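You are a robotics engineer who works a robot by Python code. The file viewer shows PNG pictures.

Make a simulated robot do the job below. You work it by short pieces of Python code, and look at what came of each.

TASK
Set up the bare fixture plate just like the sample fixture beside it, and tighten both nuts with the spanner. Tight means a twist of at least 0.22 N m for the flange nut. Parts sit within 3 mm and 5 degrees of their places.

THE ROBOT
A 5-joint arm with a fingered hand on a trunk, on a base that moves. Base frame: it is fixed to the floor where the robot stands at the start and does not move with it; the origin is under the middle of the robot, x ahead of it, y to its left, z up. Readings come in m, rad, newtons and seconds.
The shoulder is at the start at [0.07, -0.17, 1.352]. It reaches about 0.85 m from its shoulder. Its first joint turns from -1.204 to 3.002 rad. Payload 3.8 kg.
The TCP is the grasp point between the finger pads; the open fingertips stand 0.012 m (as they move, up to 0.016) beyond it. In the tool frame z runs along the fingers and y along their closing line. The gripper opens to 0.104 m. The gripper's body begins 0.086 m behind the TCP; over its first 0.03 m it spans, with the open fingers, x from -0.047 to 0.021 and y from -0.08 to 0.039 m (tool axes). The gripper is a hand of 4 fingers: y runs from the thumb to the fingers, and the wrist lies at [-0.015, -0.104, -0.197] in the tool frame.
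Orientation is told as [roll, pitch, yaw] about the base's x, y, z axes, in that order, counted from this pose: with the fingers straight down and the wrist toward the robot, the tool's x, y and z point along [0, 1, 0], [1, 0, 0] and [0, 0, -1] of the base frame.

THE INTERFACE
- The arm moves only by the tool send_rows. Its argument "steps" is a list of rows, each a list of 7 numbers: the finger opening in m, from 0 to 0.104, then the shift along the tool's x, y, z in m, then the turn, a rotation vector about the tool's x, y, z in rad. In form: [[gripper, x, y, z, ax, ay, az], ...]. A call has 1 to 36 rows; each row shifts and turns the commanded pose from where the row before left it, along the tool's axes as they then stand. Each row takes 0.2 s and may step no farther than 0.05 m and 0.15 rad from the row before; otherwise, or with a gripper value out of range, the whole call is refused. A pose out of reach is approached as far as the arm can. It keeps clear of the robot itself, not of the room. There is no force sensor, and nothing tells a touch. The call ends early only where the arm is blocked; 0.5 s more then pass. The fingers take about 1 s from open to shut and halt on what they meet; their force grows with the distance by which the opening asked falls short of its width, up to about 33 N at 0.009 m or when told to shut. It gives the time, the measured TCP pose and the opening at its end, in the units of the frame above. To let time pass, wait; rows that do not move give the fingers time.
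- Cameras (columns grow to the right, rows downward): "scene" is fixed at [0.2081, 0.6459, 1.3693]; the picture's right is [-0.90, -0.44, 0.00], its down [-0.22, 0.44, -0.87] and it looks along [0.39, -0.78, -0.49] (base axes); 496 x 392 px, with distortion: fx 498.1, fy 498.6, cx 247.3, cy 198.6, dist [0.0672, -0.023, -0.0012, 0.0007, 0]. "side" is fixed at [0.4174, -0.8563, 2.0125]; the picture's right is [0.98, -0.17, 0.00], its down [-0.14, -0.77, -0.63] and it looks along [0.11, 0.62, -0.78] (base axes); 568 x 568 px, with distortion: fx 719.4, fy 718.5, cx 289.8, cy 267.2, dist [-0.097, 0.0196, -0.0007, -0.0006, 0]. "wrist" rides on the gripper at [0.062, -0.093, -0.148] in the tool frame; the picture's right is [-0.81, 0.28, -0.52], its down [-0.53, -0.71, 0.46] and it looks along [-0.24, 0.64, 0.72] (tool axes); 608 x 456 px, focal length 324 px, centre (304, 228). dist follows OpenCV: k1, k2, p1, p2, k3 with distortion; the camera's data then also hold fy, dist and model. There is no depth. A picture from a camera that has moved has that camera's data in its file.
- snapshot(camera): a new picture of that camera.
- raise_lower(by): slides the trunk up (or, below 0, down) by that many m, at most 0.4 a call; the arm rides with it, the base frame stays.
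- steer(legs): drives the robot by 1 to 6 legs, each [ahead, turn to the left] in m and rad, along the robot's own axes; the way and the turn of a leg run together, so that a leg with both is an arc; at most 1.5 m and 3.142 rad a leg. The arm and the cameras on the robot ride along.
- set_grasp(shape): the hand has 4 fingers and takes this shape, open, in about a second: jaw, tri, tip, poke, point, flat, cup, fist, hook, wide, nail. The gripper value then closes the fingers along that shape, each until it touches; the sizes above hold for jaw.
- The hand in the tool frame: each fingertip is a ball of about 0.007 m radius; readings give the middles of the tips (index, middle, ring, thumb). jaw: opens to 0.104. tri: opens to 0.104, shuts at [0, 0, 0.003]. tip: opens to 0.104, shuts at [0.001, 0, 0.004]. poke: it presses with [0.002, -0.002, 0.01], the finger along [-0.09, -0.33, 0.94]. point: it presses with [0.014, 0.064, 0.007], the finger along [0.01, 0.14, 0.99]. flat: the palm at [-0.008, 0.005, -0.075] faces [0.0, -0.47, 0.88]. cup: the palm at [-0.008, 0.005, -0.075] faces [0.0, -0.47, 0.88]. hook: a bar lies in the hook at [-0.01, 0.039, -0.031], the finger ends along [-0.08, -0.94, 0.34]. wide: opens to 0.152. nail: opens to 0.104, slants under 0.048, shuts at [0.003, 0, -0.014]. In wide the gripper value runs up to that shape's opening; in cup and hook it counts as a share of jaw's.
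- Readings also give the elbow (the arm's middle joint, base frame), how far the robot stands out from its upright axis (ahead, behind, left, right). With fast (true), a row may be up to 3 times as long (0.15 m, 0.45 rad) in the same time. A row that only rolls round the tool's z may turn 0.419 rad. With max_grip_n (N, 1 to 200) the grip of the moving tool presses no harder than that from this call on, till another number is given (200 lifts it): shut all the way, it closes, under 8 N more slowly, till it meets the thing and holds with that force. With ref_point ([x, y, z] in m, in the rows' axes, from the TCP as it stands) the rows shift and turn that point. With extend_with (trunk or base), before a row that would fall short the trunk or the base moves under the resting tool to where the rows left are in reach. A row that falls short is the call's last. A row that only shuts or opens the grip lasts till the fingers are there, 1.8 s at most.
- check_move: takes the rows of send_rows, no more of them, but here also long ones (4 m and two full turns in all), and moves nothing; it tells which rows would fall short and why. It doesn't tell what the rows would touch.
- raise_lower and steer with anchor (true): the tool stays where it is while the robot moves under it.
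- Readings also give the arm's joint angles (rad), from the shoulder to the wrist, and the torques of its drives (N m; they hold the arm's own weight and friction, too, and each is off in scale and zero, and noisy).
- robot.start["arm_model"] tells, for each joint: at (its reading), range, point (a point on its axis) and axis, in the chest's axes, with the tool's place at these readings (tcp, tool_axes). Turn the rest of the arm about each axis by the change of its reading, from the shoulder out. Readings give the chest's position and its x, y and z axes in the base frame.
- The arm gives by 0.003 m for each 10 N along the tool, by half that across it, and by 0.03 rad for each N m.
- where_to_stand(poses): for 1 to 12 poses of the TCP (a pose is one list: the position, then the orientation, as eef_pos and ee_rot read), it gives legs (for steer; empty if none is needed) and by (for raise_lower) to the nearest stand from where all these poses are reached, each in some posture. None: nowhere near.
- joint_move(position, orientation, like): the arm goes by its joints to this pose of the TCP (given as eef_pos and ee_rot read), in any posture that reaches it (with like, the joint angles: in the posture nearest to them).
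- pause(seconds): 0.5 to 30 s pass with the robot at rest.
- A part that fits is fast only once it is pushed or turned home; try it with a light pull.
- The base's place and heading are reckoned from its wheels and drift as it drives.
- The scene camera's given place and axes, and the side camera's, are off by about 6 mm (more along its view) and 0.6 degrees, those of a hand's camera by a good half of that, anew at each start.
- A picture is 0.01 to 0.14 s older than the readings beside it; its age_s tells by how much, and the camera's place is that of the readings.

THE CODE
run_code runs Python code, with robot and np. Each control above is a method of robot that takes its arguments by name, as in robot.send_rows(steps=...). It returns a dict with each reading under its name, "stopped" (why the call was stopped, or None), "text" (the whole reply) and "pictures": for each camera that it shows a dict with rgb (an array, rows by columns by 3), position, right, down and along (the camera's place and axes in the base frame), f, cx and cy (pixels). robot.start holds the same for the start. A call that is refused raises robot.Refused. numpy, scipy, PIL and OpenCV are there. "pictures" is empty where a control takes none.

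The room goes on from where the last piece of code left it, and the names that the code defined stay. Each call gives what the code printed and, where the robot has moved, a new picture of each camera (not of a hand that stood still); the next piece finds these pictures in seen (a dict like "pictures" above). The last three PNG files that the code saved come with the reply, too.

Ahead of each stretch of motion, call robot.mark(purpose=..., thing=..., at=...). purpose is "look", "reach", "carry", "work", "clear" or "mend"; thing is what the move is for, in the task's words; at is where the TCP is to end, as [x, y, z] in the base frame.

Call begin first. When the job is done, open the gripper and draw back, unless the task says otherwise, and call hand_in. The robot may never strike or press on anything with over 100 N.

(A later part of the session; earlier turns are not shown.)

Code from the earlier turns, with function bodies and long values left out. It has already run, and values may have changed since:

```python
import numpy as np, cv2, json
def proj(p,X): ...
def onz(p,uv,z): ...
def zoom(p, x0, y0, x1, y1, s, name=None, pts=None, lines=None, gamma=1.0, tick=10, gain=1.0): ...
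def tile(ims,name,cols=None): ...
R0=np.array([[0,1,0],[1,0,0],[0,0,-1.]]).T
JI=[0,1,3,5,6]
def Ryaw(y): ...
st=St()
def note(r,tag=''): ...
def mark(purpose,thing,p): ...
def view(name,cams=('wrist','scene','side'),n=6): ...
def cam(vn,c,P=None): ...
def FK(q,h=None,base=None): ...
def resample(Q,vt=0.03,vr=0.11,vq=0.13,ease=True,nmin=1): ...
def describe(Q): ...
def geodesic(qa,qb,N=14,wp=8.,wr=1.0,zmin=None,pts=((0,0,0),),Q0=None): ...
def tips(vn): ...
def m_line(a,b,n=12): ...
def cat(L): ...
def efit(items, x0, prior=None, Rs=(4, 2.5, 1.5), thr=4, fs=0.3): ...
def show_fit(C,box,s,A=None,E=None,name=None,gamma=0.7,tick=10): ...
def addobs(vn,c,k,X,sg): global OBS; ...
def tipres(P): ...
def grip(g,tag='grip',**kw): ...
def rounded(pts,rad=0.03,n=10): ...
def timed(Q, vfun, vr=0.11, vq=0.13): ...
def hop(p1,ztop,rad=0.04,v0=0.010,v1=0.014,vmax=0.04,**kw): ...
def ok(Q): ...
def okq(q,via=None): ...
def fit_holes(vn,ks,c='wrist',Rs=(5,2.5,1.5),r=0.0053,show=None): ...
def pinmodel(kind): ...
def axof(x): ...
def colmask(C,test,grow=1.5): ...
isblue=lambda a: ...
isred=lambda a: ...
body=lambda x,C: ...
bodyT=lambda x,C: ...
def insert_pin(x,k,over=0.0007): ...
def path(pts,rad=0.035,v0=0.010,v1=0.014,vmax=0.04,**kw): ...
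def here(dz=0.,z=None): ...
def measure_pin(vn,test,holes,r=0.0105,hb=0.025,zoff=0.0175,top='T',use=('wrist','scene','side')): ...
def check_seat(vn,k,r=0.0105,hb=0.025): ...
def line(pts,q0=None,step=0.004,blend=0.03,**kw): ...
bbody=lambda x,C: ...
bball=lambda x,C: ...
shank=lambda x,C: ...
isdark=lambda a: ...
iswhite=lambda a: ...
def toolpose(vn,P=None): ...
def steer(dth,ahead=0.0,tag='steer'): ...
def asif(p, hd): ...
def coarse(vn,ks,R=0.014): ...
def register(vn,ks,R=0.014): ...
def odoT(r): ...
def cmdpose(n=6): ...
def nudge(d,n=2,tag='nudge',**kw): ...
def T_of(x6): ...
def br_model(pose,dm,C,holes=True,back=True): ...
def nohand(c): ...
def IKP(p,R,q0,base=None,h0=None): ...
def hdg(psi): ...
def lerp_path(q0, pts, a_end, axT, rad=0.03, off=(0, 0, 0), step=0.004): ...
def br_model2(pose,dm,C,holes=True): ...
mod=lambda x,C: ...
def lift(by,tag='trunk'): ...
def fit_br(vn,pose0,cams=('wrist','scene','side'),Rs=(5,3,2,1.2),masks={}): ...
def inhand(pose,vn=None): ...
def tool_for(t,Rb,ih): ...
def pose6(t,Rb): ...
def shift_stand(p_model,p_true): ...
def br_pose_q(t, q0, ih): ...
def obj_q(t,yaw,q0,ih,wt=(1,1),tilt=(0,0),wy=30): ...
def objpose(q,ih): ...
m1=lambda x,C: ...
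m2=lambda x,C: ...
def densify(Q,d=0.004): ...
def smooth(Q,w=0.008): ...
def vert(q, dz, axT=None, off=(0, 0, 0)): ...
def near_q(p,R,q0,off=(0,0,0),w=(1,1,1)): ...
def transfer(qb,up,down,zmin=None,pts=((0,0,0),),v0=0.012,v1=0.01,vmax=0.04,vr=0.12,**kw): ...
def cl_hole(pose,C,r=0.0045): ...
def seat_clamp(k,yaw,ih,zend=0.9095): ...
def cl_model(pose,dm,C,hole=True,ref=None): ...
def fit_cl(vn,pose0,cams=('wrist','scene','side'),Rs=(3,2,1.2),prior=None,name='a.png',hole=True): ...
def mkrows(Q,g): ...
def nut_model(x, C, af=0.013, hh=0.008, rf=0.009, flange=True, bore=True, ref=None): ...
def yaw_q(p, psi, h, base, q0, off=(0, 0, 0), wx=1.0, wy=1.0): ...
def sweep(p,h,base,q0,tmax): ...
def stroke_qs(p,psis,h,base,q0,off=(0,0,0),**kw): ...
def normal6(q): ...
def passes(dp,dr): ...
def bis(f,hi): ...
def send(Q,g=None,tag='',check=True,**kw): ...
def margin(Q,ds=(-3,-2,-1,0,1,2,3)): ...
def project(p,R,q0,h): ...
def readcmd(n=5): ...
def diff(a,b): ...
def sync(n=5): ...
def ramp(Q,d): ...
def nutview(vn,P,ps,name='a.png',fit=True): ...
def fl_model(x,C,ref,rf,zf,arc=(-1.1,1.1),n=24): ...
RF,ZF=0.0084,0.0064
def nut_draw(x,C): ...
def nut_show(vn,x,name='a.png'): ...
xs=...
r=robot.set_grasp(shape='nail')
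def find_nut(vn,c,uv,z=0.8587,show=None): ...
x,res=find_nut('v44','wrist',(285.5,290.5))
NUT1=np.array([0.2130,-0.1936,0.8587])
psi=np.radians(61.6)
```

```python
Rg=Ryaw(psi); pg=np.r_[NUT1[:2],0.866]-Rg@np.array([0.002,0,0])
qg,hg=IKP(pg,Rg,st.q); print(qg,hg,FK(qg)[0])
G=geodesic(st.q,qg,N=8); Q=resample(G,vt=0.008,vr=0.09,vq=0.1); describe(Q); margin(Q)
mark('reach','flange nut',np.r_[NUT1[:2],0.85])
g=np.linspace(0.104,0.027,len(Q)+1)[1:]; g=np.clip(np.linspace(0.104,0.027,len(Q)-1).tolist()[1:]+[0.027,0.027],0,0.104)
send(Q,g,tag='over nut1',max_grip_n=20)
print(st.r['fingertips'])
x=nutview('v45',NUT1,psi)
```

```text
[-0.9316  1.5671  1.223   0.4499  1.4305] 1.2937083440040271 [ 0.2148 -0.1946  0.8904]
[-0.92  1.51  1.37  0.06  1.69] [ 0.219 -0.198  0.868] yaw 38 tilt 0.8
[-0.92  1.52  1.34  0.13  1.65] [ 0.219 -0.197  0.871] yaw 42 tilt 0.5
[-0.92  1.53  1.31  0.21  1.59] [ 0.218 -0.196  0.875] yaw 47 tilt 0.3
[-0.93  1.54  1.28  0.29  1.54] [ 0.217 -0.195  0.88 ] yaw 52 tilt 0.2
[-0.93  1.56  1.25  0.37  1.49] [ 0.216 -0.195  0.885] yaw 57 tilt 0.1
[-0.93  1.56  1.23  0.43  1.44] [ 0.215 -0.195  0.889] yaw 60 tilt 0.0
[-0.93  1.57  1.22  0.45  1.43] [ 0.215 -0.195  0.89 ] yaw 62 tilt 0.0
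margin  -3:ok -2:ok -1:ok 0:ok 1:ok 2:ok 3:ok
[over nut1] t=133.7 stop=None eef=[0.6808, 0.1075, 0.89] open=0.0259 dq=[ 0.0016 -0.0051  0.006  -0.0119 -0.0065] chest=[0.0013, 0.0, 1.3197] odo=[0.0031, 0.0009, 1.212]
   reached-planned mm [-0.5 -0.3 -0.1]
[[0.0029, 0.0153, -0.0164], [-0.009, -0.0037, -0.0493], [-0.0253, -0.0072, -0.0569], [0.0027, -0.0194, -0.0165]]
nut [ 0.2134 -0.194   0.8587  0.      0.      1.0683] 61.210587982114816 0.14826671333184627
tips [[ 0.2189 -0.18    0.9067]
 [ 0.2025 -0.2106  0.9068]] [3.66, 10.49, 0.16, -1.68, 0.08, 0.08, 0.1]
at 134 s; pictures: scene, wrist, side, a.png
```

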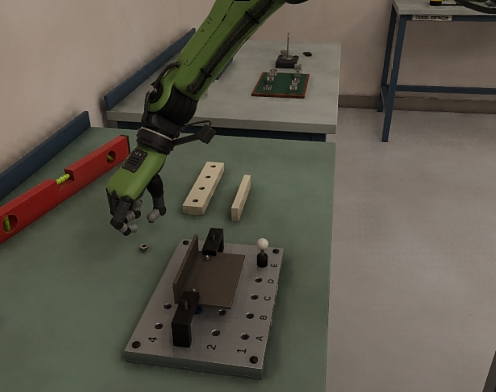

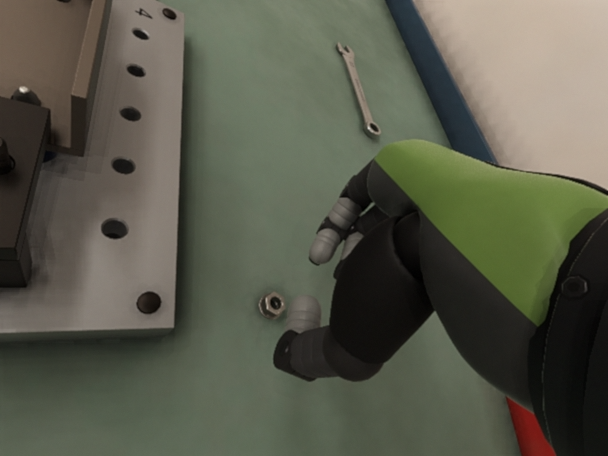

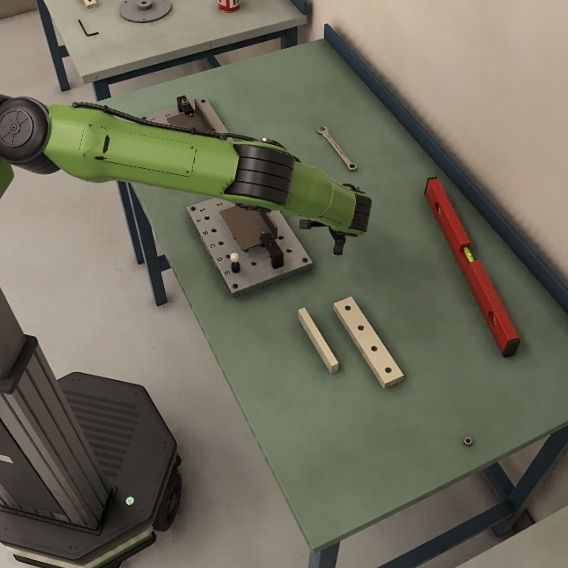

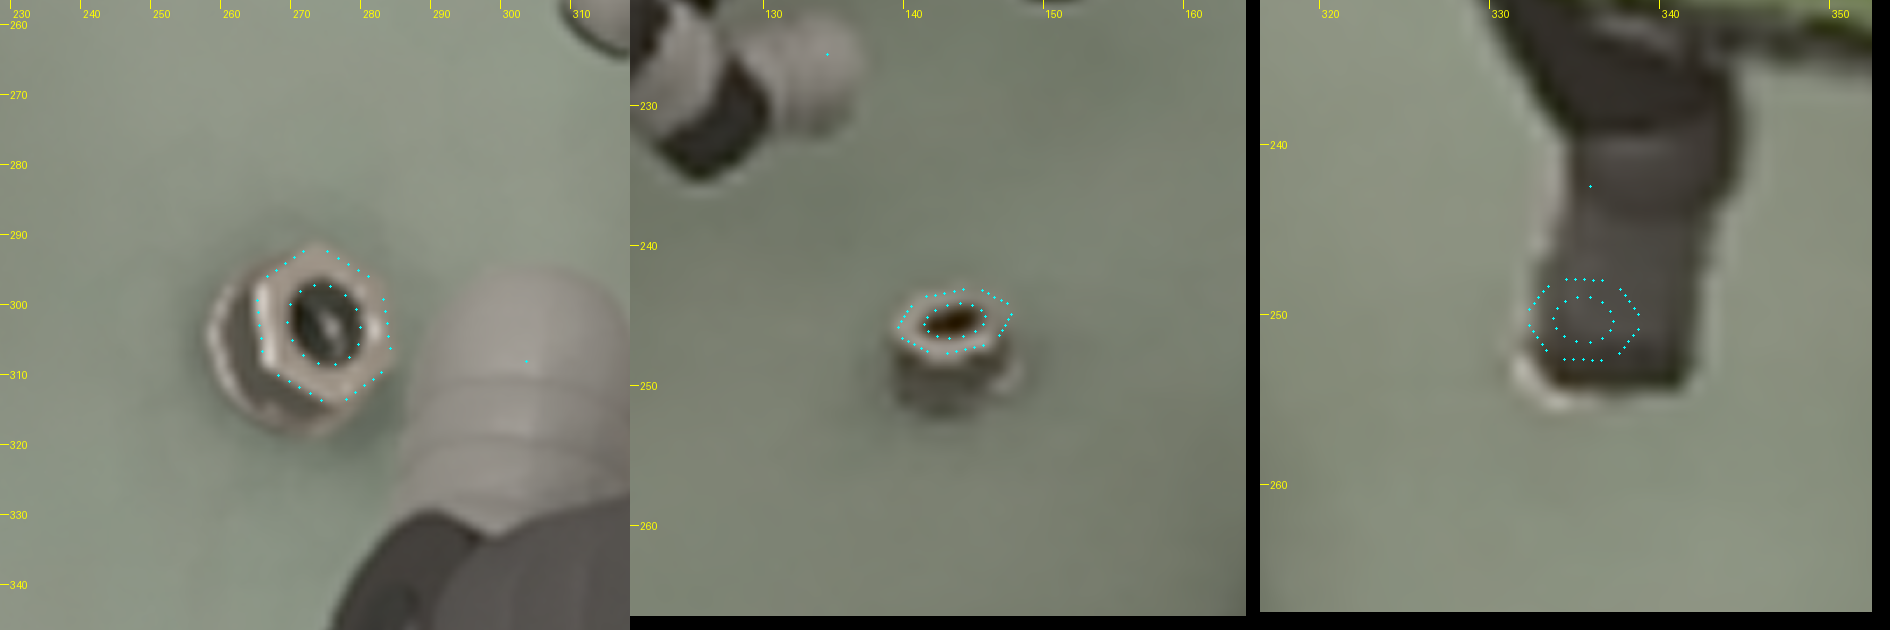

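```python
view('v45',n=12)
p,R=toolpose('v45'); tp=tips('v45')
def ballpts(c,r=0.0067):
    return np.vstack([c+r*(np.outer(np.cos(t),R[:,1])+np.outer(np.sin(t),R[:,2])) for t in [np.linspace(0,2*np.pi,16,endpoint=False)]])
A=np.vstack([tp,ballpts(tp[0]),ballpts(tp[3])])
a=show_fit(cam('v45','scene'),(102,185,172,245),13,A,gamma=0.55)
b=show_fit(cam('v45','wrist'),(265,190,375,390),4,A,gamma=0.55)
tile([a,b],'a.png')
print(st.r['fingertips'],st.r['opening'])
```

```text
[[0.0029, 0.0153, -0.0164], [-0.009, -0.0037, -0.0493], [-0.0253, -0.0072, -0.0569], [0.0027, -0.0194, -0.0165]] 0.0259
at 134 s; pictures: a.png
```

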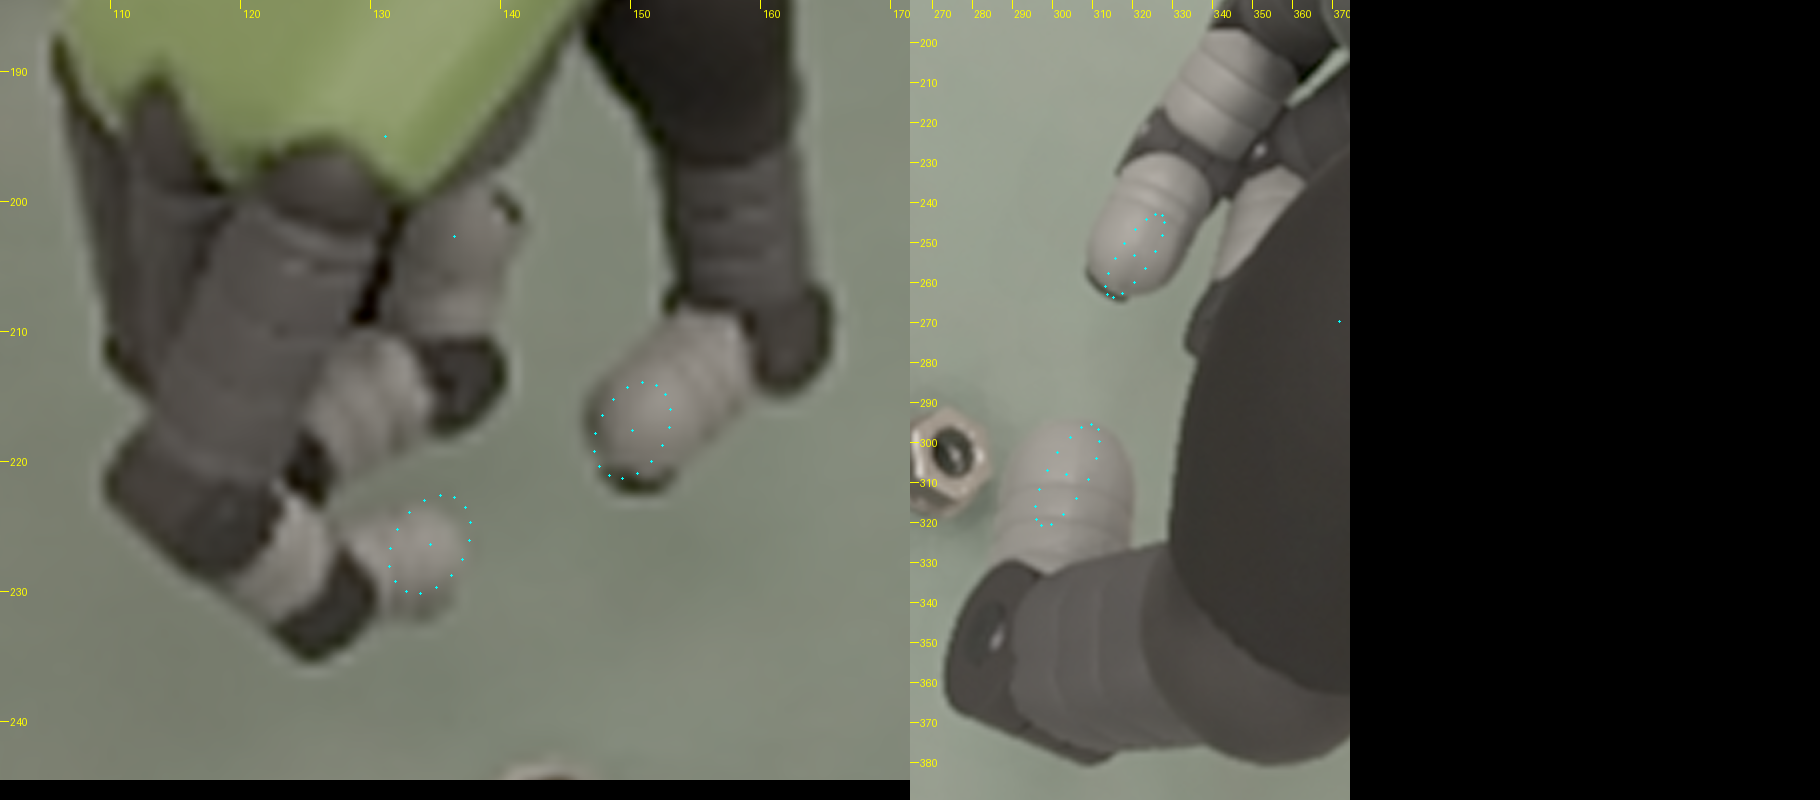

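```python
NUT1=np.array([0.2134,-0.1940,0.8587])
OFFN=np.array([0.0028,-0.0015,-0.0165])
p,R=FK(st.q); m0=p+R@OFFN; print(m0)
tgt=np.r_[NUT1[:2]+[0.0002,0.0002],m0[2]]
Q=[near_q(m0+(tgt-m0)*s,R,st.q,off=OFFN) for s in (0.7,1.0)]
send(Q,tag='centre')
lift(-0.0465)
print(st.r['fingertips'])
x=nutview('v46',NUT1,psi,fit=False)
```

```text
[ 0.2116 -0.1945  0.9085]
[centre] t=134.7 stop=None eef=[0.683, 0.1095, 0.891] open=0.0268 dq=[-0.      0.0034 -0.001   0.0068  0.0032] chest=[0.0011, 0.0004, 1.3185] odo=[0.0031, 0.0009, 1.212]
   reached-planned mm [-0.1  1.4 -0.1]
[trunk] t=135.8 stop=None eef=[0.6824, 0.1089, 0.8454] open=0.0268 dq=[-0.      0.0014 -0.003   0.0098  0.0012] chest=[-0.0004, -0.0007, 1.2726] odo=[0.0031, 0.0009, 1.212]
[-0.725, 0.215]
sync: reported-projected [ 0.4 -0.3 -0.5  0.3  0.1  0.2] projected-read [ 0.9  0.3 -0.7 -5.3 -0.7 -3.3]
[[0.002, 0.02, -0.014], [-0.0094, -0.0033, -0.0471], [-0.0256, -0.007, -0.0539], [0.0023, -0.0221, -0.0156]]
tips [[ 0.2242 -0.1748  0.8598]
 [ 0.2038 -0.2117  0.8613]] [4.12, 9.72, 0.26, -1.58, 0.1, 0.05, 0.02]
at 136 s; pictures: scene, wrist, side, a.png
```

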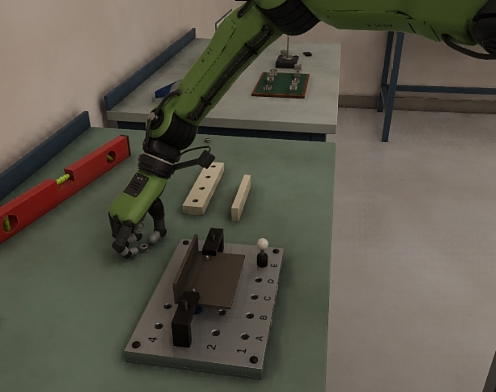

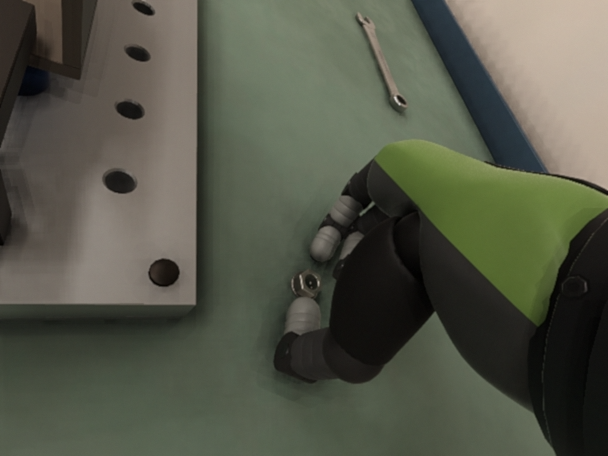

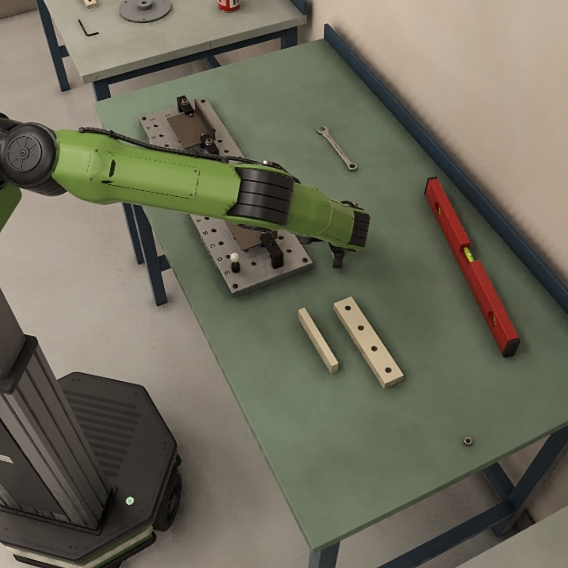

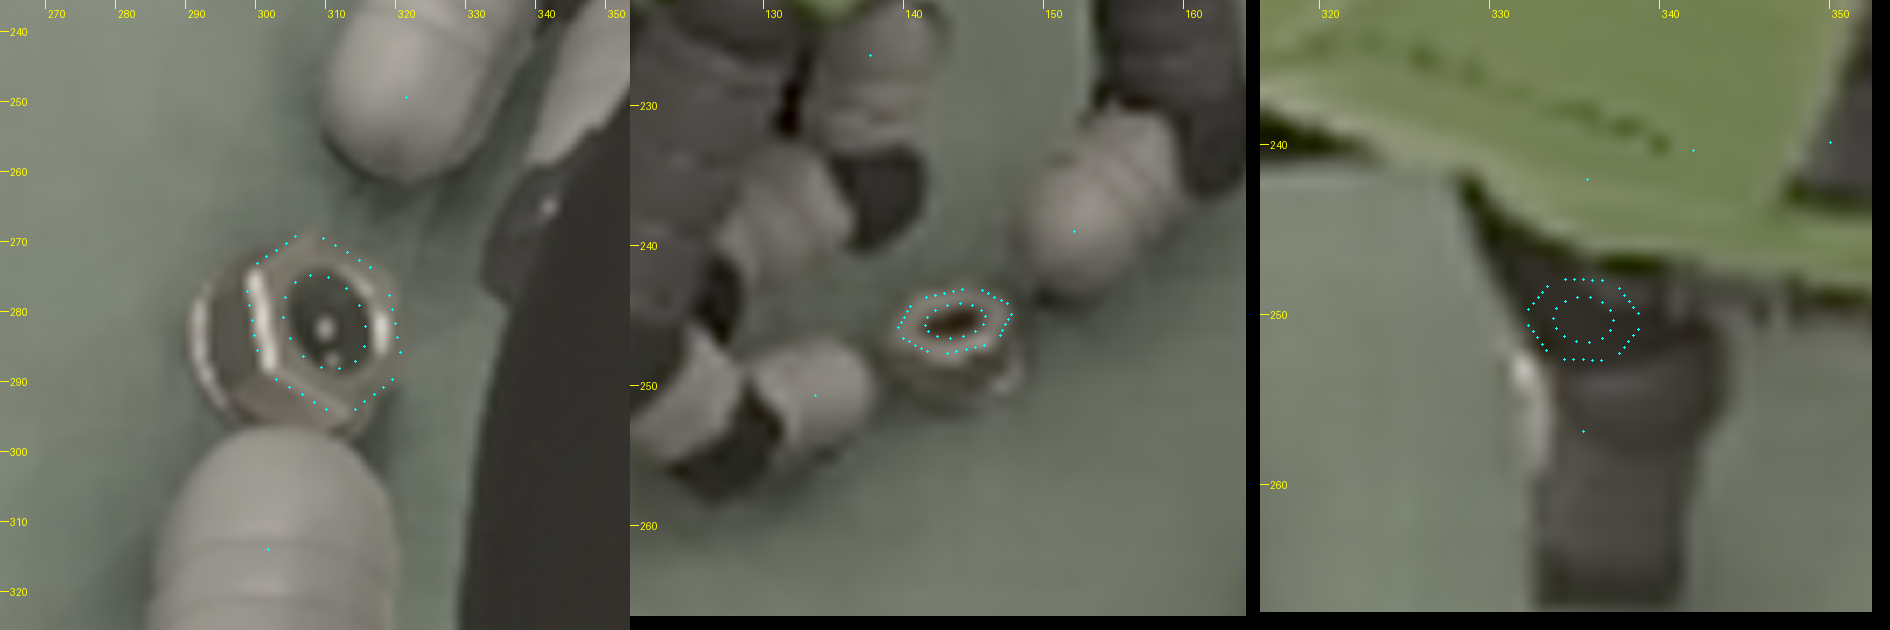

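```python
def mid_now():
    p,R=FK(np.array(st.r['joint angles'])[JI]); tp=p+np.array(st.r['fingertips'])@R.T; return (tp[0]+tp[3])/2,tp[[0,3]]
p,R=FK(st.q); m0=p+R@OFFN; print(m0,mid_now())
tgt=m0+np.array([-0.0003,-0.0003,-0.0035])
Q=[near_q(m0+(tgt-m0)*s,R,st.q,off=OFFN) for s in (0.6,1.0)]
describe(Q)
send(Q,tag='nails down')
print(st.r['fingertips'],st.r['joint torques'],mid_now())
```

```text
[ 0.2134 -0.1924  0.8616] (array([ 0.214 , -0.1933,  0.8605]), array([[ 0.2242, -0.1748,  0.8598],
       [ 0.2038, -0.2117,  0.8613]]))
[-0.93  1.56  1.24  0.41  1.42] [ 0.217 -0.193  0.843] yaw 61 tilt 1.2
[-0.92  1.56  1.25  0.4   1.42] [ 0.217 -0.193  0.842] yaw 61 tilt 1.6
[nails down] t=136.7 stop=None eef=[0.6838, 0.1084, 0.844] open=0.0275 dq=[ 0.0044 -0.0021 -0.0038  0.0038 -0.0016] chest=[-0.0016, -0.0009, 1.2721] odo=[0.0031, 0.0009, 1.212]
   reached-planned mm [1.3 0.1 0.5]
[[0.002, 0.02, -0.014], [-0.0094, -0.0033, -0.0471], [-0.0256, -0.007, -0.0539], [0.0021, -0.0208, -0.0147]] [2.7, 8.12, 0.09, -1.11, 0.09, 0.05, -0.05] (array([ 0.2156, -0.1921,  0.8564]), array([[ 0.2256, -0.1743,  0.8562],
       [ 0.2056, -0.2099,  0.8566]]))
at 137 s; pictures: scene, wrist, side
```

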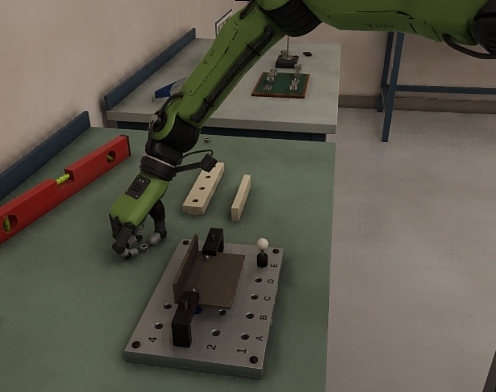

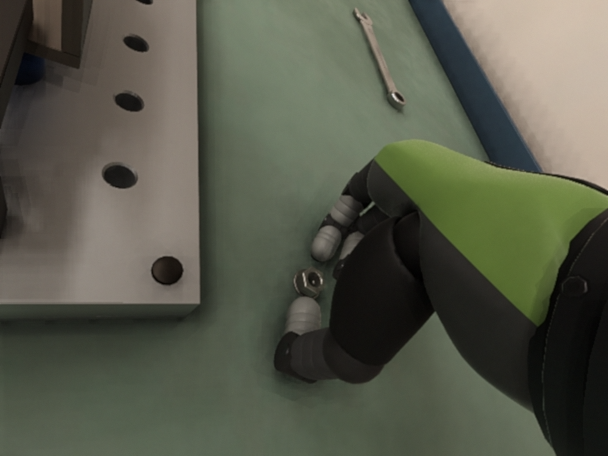

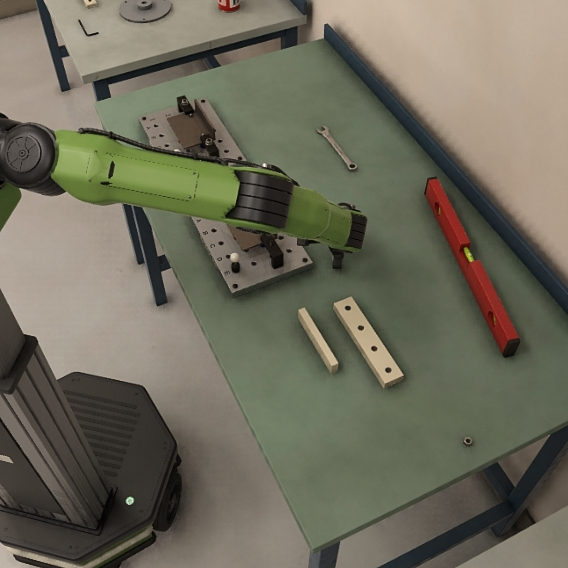

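```python
x=nutview('v47',NUT1,psi,fit=True)
C=cam('v47','wrist'); p,R=toolpose('v47')
for z in (0.8587,0.857,0.856):
    y=efit([(C,lambda x,C:nut_model(np.r_[x[:2],z,0,0,x[2]],C),None)],np.r_[x[:2],psi],[.002,.002,.1],Rs=(3,2,1.2)); print(z,y,R.T@(np.r_[y[:2],z]-p))
print(fit_holes('v47',['E4','D4','C4']), fit_holes('v47',['kc1','kc2','kc3','kc4'],r=0.0055))
```

```text
nut [ 0.2142 -0.1935  0.8587  0.      0.      1.09  ] 62.4521468096416 0.18491564971360075
tips [[ 0.2256 -0.1743  0.8562]
 [ 0.2056 -0.2099  0.8566]] [2.7, 8.12, 0.09, -1.11, 0.09, 0.05, -0.05]
0.8587 [ 0.2142 -0.1935  1.0902] [ 0.0025 -0.0023 -0.0166]
0.857 [ 0.2154 -0.1928  1.0899] [ 0.0018 -0.0011 -0.0149]
0.856 [ 0.2137 -0.1939  1.0055] [ 0.0028 -0.0029 -0.014 ]
{'E4': (array([ 1.8 , -0.12]), np.float64(5.28), np.float64(0.18), np.True_), 'D4': (array([ 1.8 , -0.25]), np.float64(5.19), np.float64(0.18), np.True_), 'C4': (array([1.99, 0.72]), np.float64(5.7), np.float64(0.2), np.True_)} {'kc3': (array([1.48, 0.48]), np.float64(5.46), np.float64(0.19), np.True_)}
at 137 s; pictures: a.png
```

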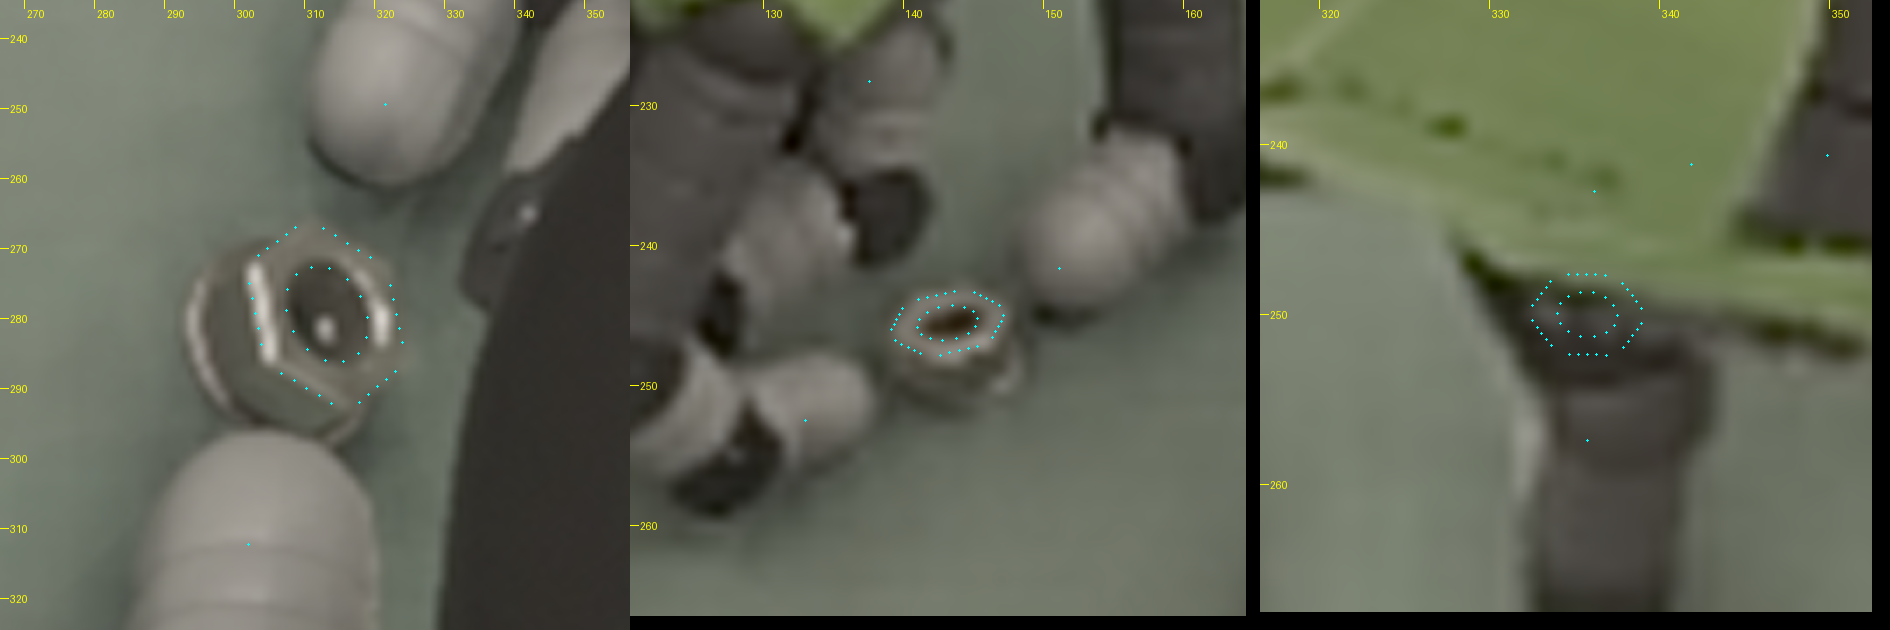

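```python
grip(0.0,'nail nut1',max_grip_n=5)
x=nutview('v48',NUT1,psi,fit=False)
```

```text
[nail nut1] t=137.4 stop=None eef=[0.6835, 0.1087, 0.8444] open=0.0176 dq=[ 0.0044 -0.0021 -0.0038  0.0048 -0.0016] chest=[-0.002, -0.0009, 1.272] odo=[0.0031, 0.0009, 1.212]
[[0.0033, 0.0141, -0.0141], [-0.0085, -0.0038, -0.048], [-0.0256, -0.007, -0.0539], [0.0019, -0.0161, -0.0148]]
tips [[ 0.2214 -0.1787  0.8563]
 [ 0.2079 -0.2057  0.8568]] [1.58, 8.77, -0.11, -1.41, 0.08, -0.05, -0.02]
at 137 s; pictures: scene, wrist, side, a.png
```

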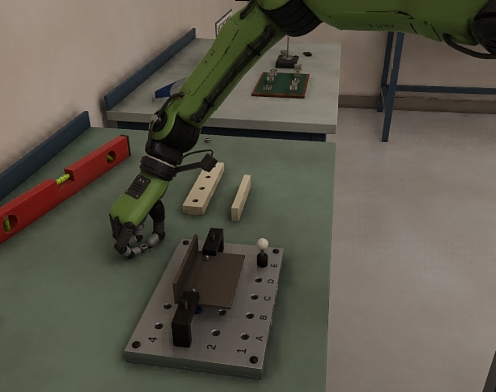

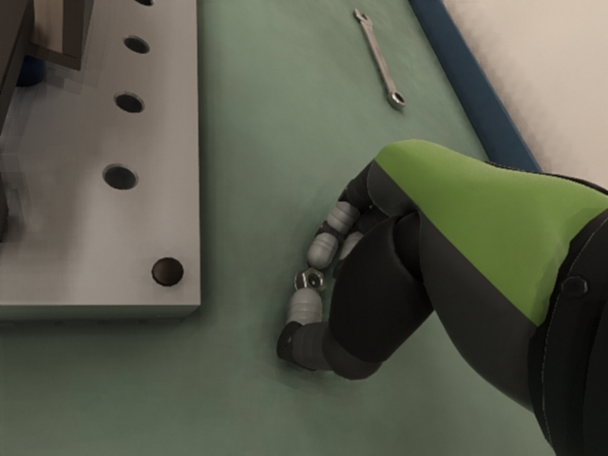

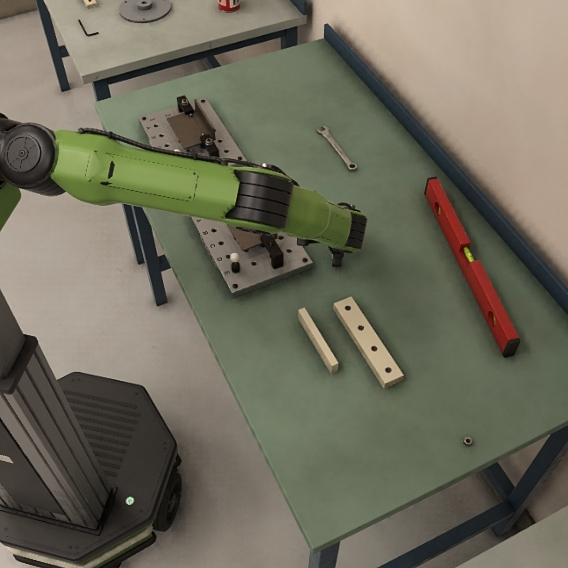

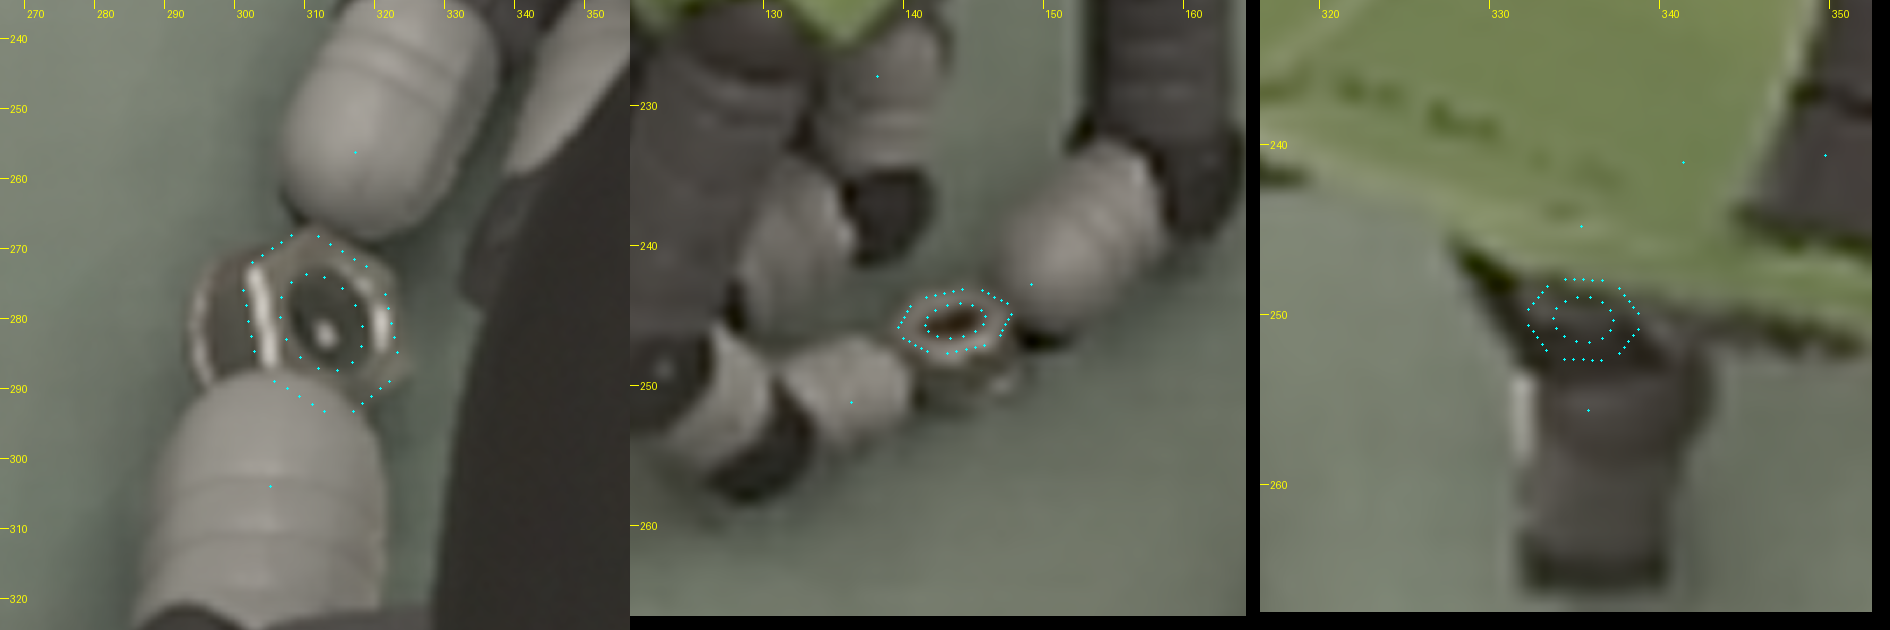

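```python
mark('carry','flange nut',np.array([0.08,0,0.915]))
p,R=FK(st.q); m0=p+R@OFFN
Q=[near_q(m0+np.array([0,0,d]),Ryaw(psi),st.q,off=OFFN) for d in (0.004,0.010,0.014)]
describe(Q)
send(Q,tag='lift nut1')
print(st.r['fingertips'],mid_now())
x=nutview('v49',mid_now()[0]+[0,0,0.001],psi,fit=False)
```

```text
[-0.93  1.57  1.23  0.44  1.43] [ 0.216 -0.193  0.845] yaw 61 tilt 0.3
[-0.93  1.58  1.2   0.5   1.45] [ 0.216 -0.192  0.851] yaw 62 tilt 1.4
[-0.94  1.59  1.18  0.54  1.46] [ 0.216 -0.192  0.855] yaw 63 tilt 2.4
[lift nut1] t=138.5 stop=None eef=[0.6817, 0.1109, 0.8542] open=0.0103 dq=[ 0.0017 -0.0021  0.001  -0.0025 -0.0028] chest=[0.0, 0.0003, 1.2726] odo=[0.0031, 0.0009, 1.21]
   reached-planned mm [ 0.1 -0.   0.2]
[[0.0043, 0.0112, -0.0133], [-0.0097, -0.0036, -0.0539], [-0.0252, -0.0072, -0.0625], [0.0028, -0.0151, -0.0147]] (array([ 0.2122, -0.1927,  0.8693]), array([[ 0.2175, -0.1807,  0.8687],
       [ 0.2069, -0.2048,  0.87  ]]))
tips [[ 0.2175 -0.1807  0.8687]
 [ 0.2069 -0.2048  0.87  ]] [4.57, 9.84, 0.09, -2.15, 0.08, 0.15, 0.05]
at 138 s; pictures: scene, wrist, side, a.png
```

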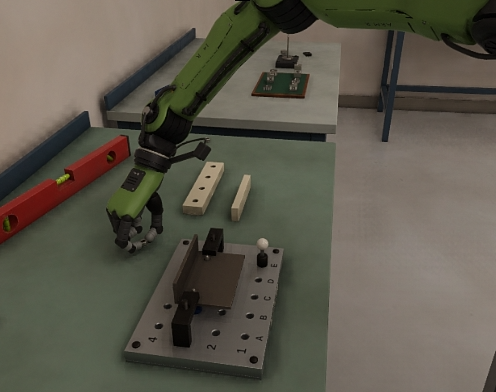

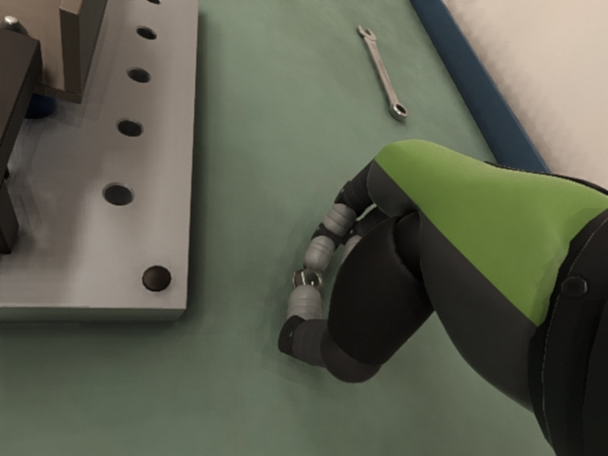

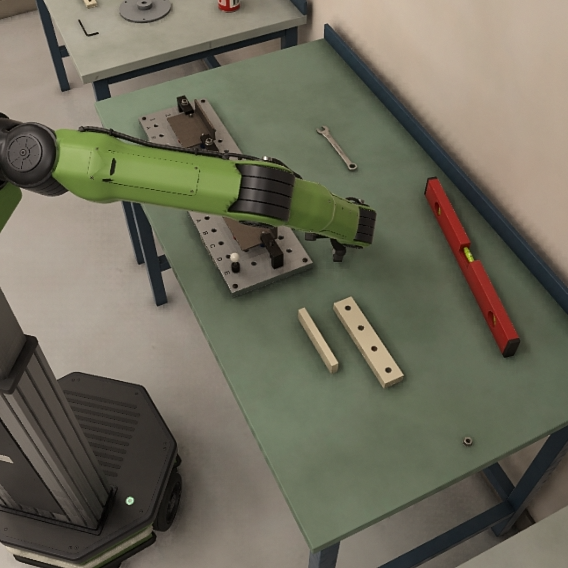

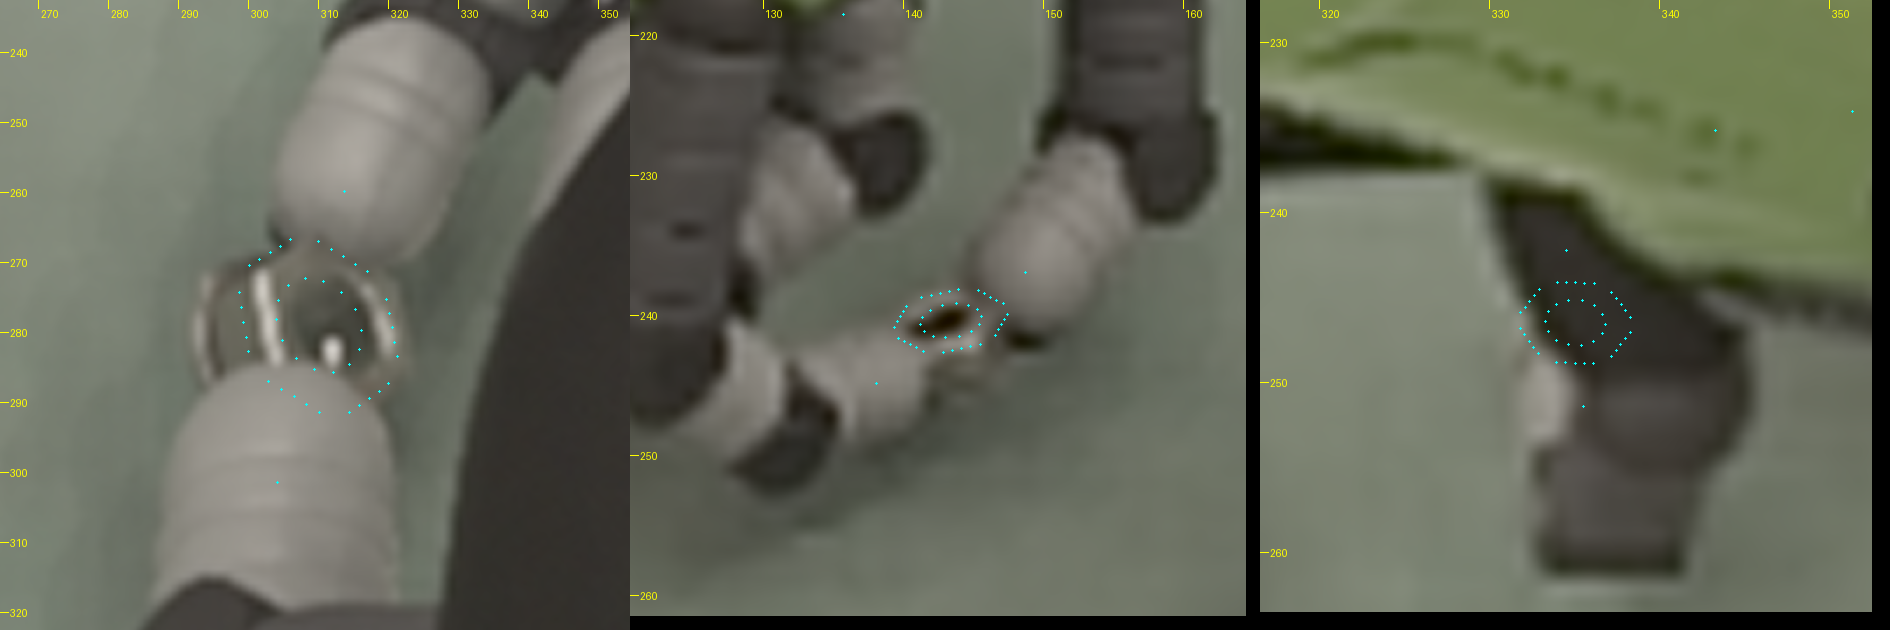

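```python
def ballmask(vn,c,rr=(0.0075,0.0085)):
    C=cam(vn,c); tp=tips(vn)[[0,3]]; uv=proj(C,tp); d=np.linalg.norm(tp-C['position'],axis=1); r=np.array(rr)*C['f']/d
    return lambda e:(np.linalg.norm(e-uv[1],axis=1)>r[1]+2.5)&(np.linalg.norm(e-uv[0],axis=1)>r[0]*0.6)
def nut_full(x,C,ref,arc=(-1.2,1.0)): return cat([nut_model(x,C),fl_model(x,C,ref,RF,ZF,arc=arc,n=20)])
def fit_nut(vn,x0,prior=(.002,.002,.0015,.15,.15,.15),name='a.png',Rs=(3,2,1.2)):
    C=cam(vn,'wrist'); S=cam(vn,'scene')
    it=[(C,lambda x,C:nut_full(x,C,x0),ballmask(vn,'wrist'))]
    x=efit(it,x0,list(prior),Rs=Rs,thr=2.5); p,R=toolpose(vn); ih=inhand(x,vn)
    print('nut',x,np.degrees(x[3:]).round(1),'res',round(efit.res,2),'in tool',ih[0],'axis in tool',ih[1][:,2]); nut_show(vn,x,name); return x
view('v49',n=16)
m=mid_now()[0]
for dz in (0.0,0.001,0.002):
    x=fit_nut('v49',np.r_[m+[0.001,0,dz],0,0,psi],prior=(.002,.002,.0002,.15,.15,.15))
    if dz==0.001: xs=x
nut_show('v49',xs)
tile([zoom(cam(v,'wrist'),285,255,335,305,14,gamma=0.6) for v in ('v48','v49')],'b.png')
```

```text
nut [ 0.2145 -0.1919  0.8693 -0.2042 -0.026   1.1119] [-11.7  -1.5  63.7] res 0.41 in tool [ 0.0019 -0.0002 -0.014 ] axis in tool [ 0.1543  0.1702 -0.9733]
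nut [ 0.2137 -0.1922  0.8703 -0.3672 -0.0219  1.167 ] [-21.   -1.3  66.9] res 0.42 in tool [ 0.0026 -0.0008 -0.015 ] axis in tool [ 0.2194  0.3113 -0.9246]
nut [ 0.213  -0.193   0.8712 -0.0036  0.0245  1.1191] [-0.2  1.4 64.1] res 0.23 in tool [ 0.0028 -0.0019 -0.016 ] axis in tool [ 0.0199  0.0157 -0.9997]
at 138 s; pictures: a.png, b.png
```

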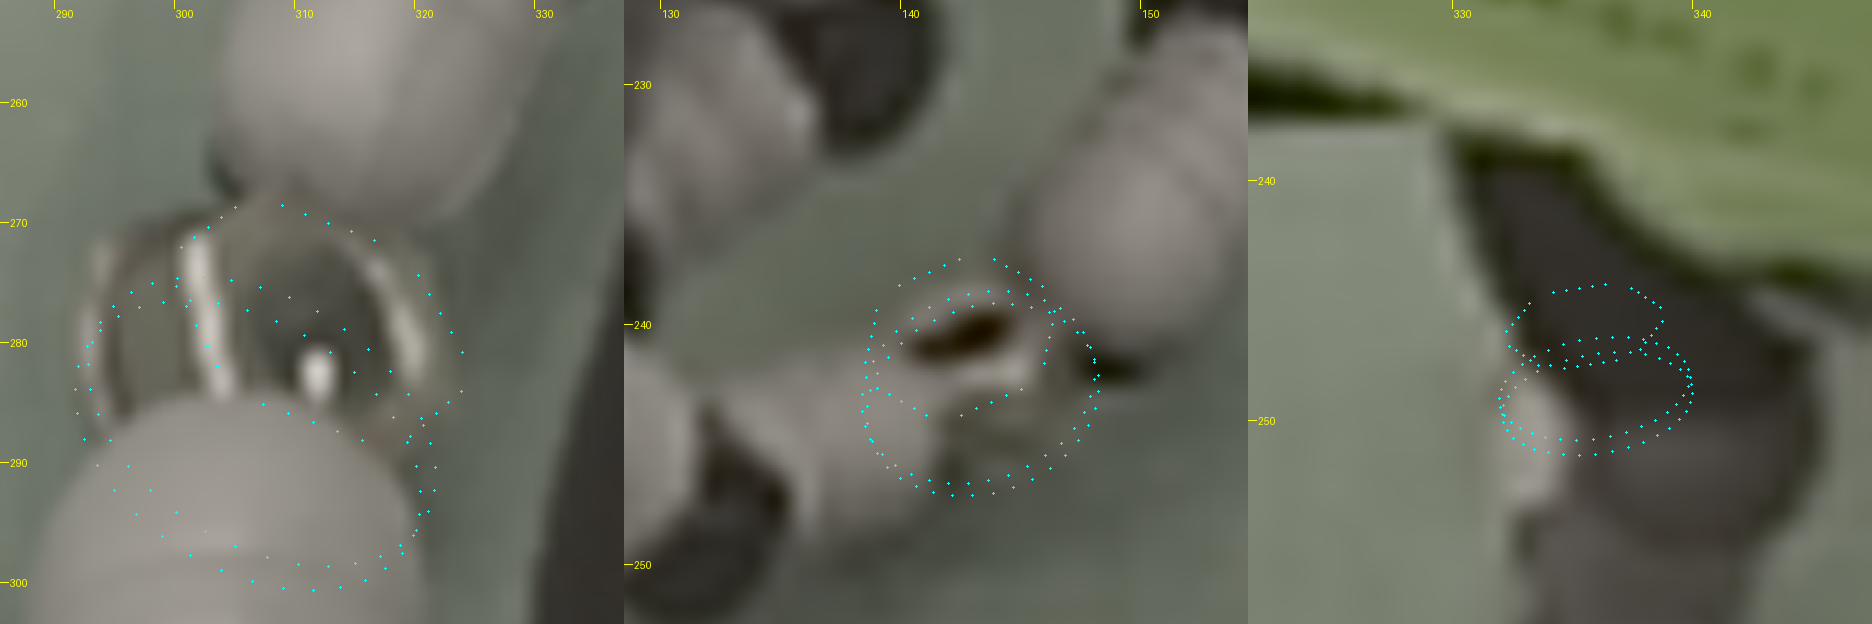

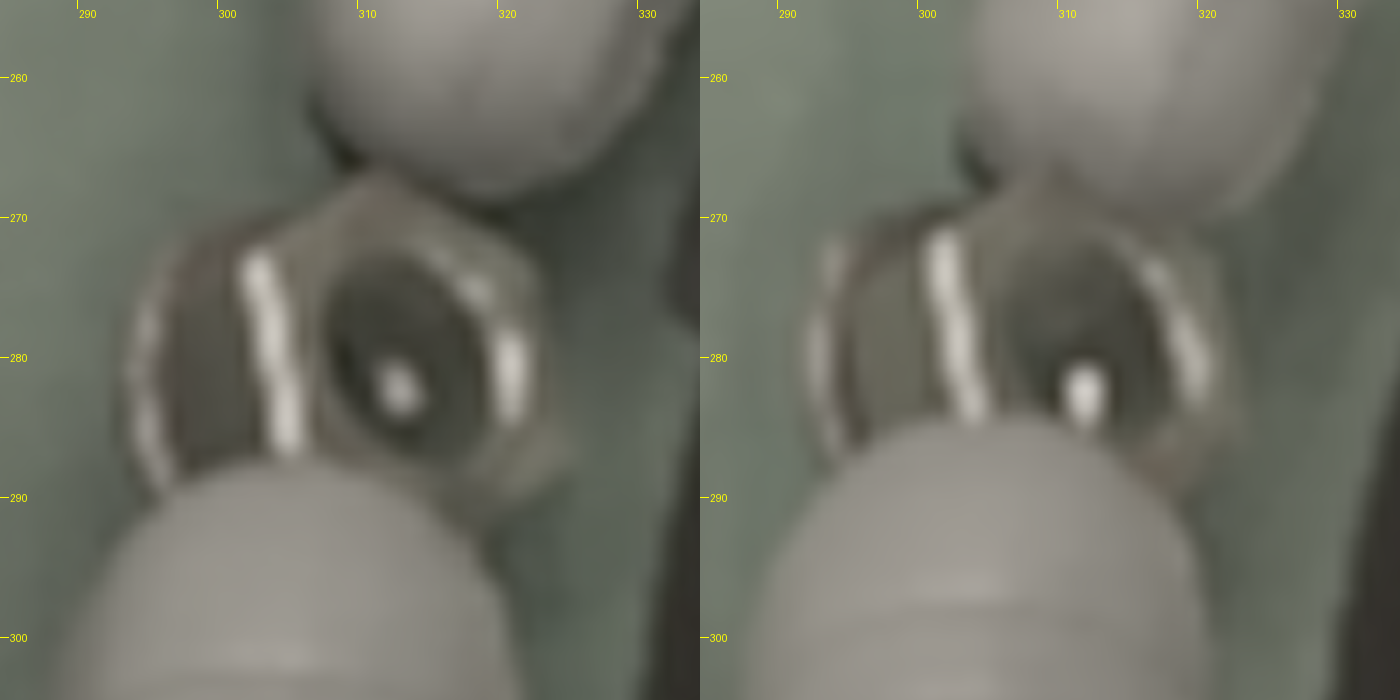

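```python
IHN=np.array([0.0028,-0.0019,-0.016])
def twist_table(P,off,base,hs,psis,seed,i0):
    out={}
    for h in hs:
        Qa,Ta=stroke_qs(P,psis[i0:],h,base,seed,off); Qb,Tb=stroke_qs(P,psis[:i0+1][::-1],h,base,Qa[0],off)
        out[h]=(np.vstack([Qb[::-1][:-1],Qa]),np.r_[Tb[::-1][:-1],Ta])
    return out
psis=np.arange(120,-41,-10); P=np.array([0.08,0,0.928])
print('psi   ',psis)
for hd in (51.8,58,63,68,73,78):
    b=np.r_[st.base[:2],np.radians(hd)]
    o=twist_table(P,IHN,b,np.arange(1.36,1.46,0.005),psis,[-0.95,1.28,1.62,0.03,1.19],7)
    sc={h:((T<5).sum()+(T<7).sum()*0.5+(T<3).sum()*0.3) for h,(Q,T) in o.items()}
    for h in sorted(sc,key=lambda h:-sc[h])[:2]: print(hd,round(h,3),o[h][1].round(0).astype(int))
```

```text
psi    [120 110 100  90  80  70  60  50  40  30  20  10   0 -10 -20 -30 -40]
51.8 1.375 [99 99 99 49 39 31 25 20 16 11  7  3  1  4  6  9 10]
51.8 1.38 [99 99 99 51 39 31 25 20 16 11  7  3  1  4  7  9 10]
58 1.38 [50 42 34 27 21 16 13 11 10  9  7  5  2  0  2  3  4]
58 1.385 [53 44 36 28 22 17 14 12 10  9  7  4  2  0  2  3  4]
63 1.38 [26 19 13  8  3  0  1  1  3  5  6  5  5  3  2  2  1]
63 1.375 [21 15 10  4  1 99  5  1  2  5  6  6  5  4  3  2  2]
68 1.41 [25 18 12  6  1  2  3  2  1  1  3  3  4  4  4  4  4]
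68 1.42 [30 23 16 10  5  2  0  0  1  1  2  3  3  3  3  3  3]
73 1.45 [29 22 15  9  4  0  2  2  2  1  0  1  2  3  3  4  6]
73 1.445 [27 20 14  8  3  1  3  3  3  2  0  1  2  3  4  5  6]
78 1.455 [20 14  7  2  3  6  8  8  7  5  3  0  2  4  6  8 10]
78 1.445 [16 10  4  2  7 10 11 10  8  6  3  0  3  5  7  9 11]
at 138 s; pictures: none, as the robot has not moved
```

```python
lift(1.428-st.h)
steer(np.radians(70)-st.base[2]); sync()
print(st.base,np.degrees(st.base[2]),st.r['fingertips'],st.r['opening'])
view('v50')
m=mid_now()[0]; print(m)
p,R=toolpose('v50'); nut_show('v50',pose6(p+R@IHN,R@R0.T))
```

```text
[trunk] t=140.8 stop=None eef=[0.6835, 0.1091, 1.0088] open=0.0104 dq=[ 0.0017 -0.0021  0.001  -0.0025 -0.0028] chest=[0.0014, -0.0004, 1.4271] odo=[0.0031, 0.0009, 1.212]
[-0.88, 0.06]
sync: reported-projected [-0.4  0.4  0.5 -0.4 -0.1 -0.2] projected-read [0.5 0.2 0.6 1.4 2.1 0.2]
odometry step [-0.0009 -0.      0.3245]
[steer] t=142.4 stop=None eef=[0.6128, 0.3203, 1.0094] open=0.0112 dq=[ 0.0015 -0.0033 -0.0015  0.0003 -0.0041] chest=[0.0011, -0.0013, 1.4275] odo=[0.0014, 0.0038, 1.538]
sync: reported-projected [ 0.2 -0.1 -0.2  0.2  0.   0.1] projected-read [ 0.7  0.3  0.2 -1.   1.2 -0.1]
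[-0.4677 -0.0909  1.2288] 70.40323957810811 [[0.0042, 0.0121, -0.0138], [-0.0092, -0.0037, -0.0539], [-0.0249, -0.0062, -0.0623], [0.0025, -0.015, -0.015]] 0.0112
[0.2096 0.0286 1.0248]
at 142 s; pictures: scene, wrist, side, a.png
```

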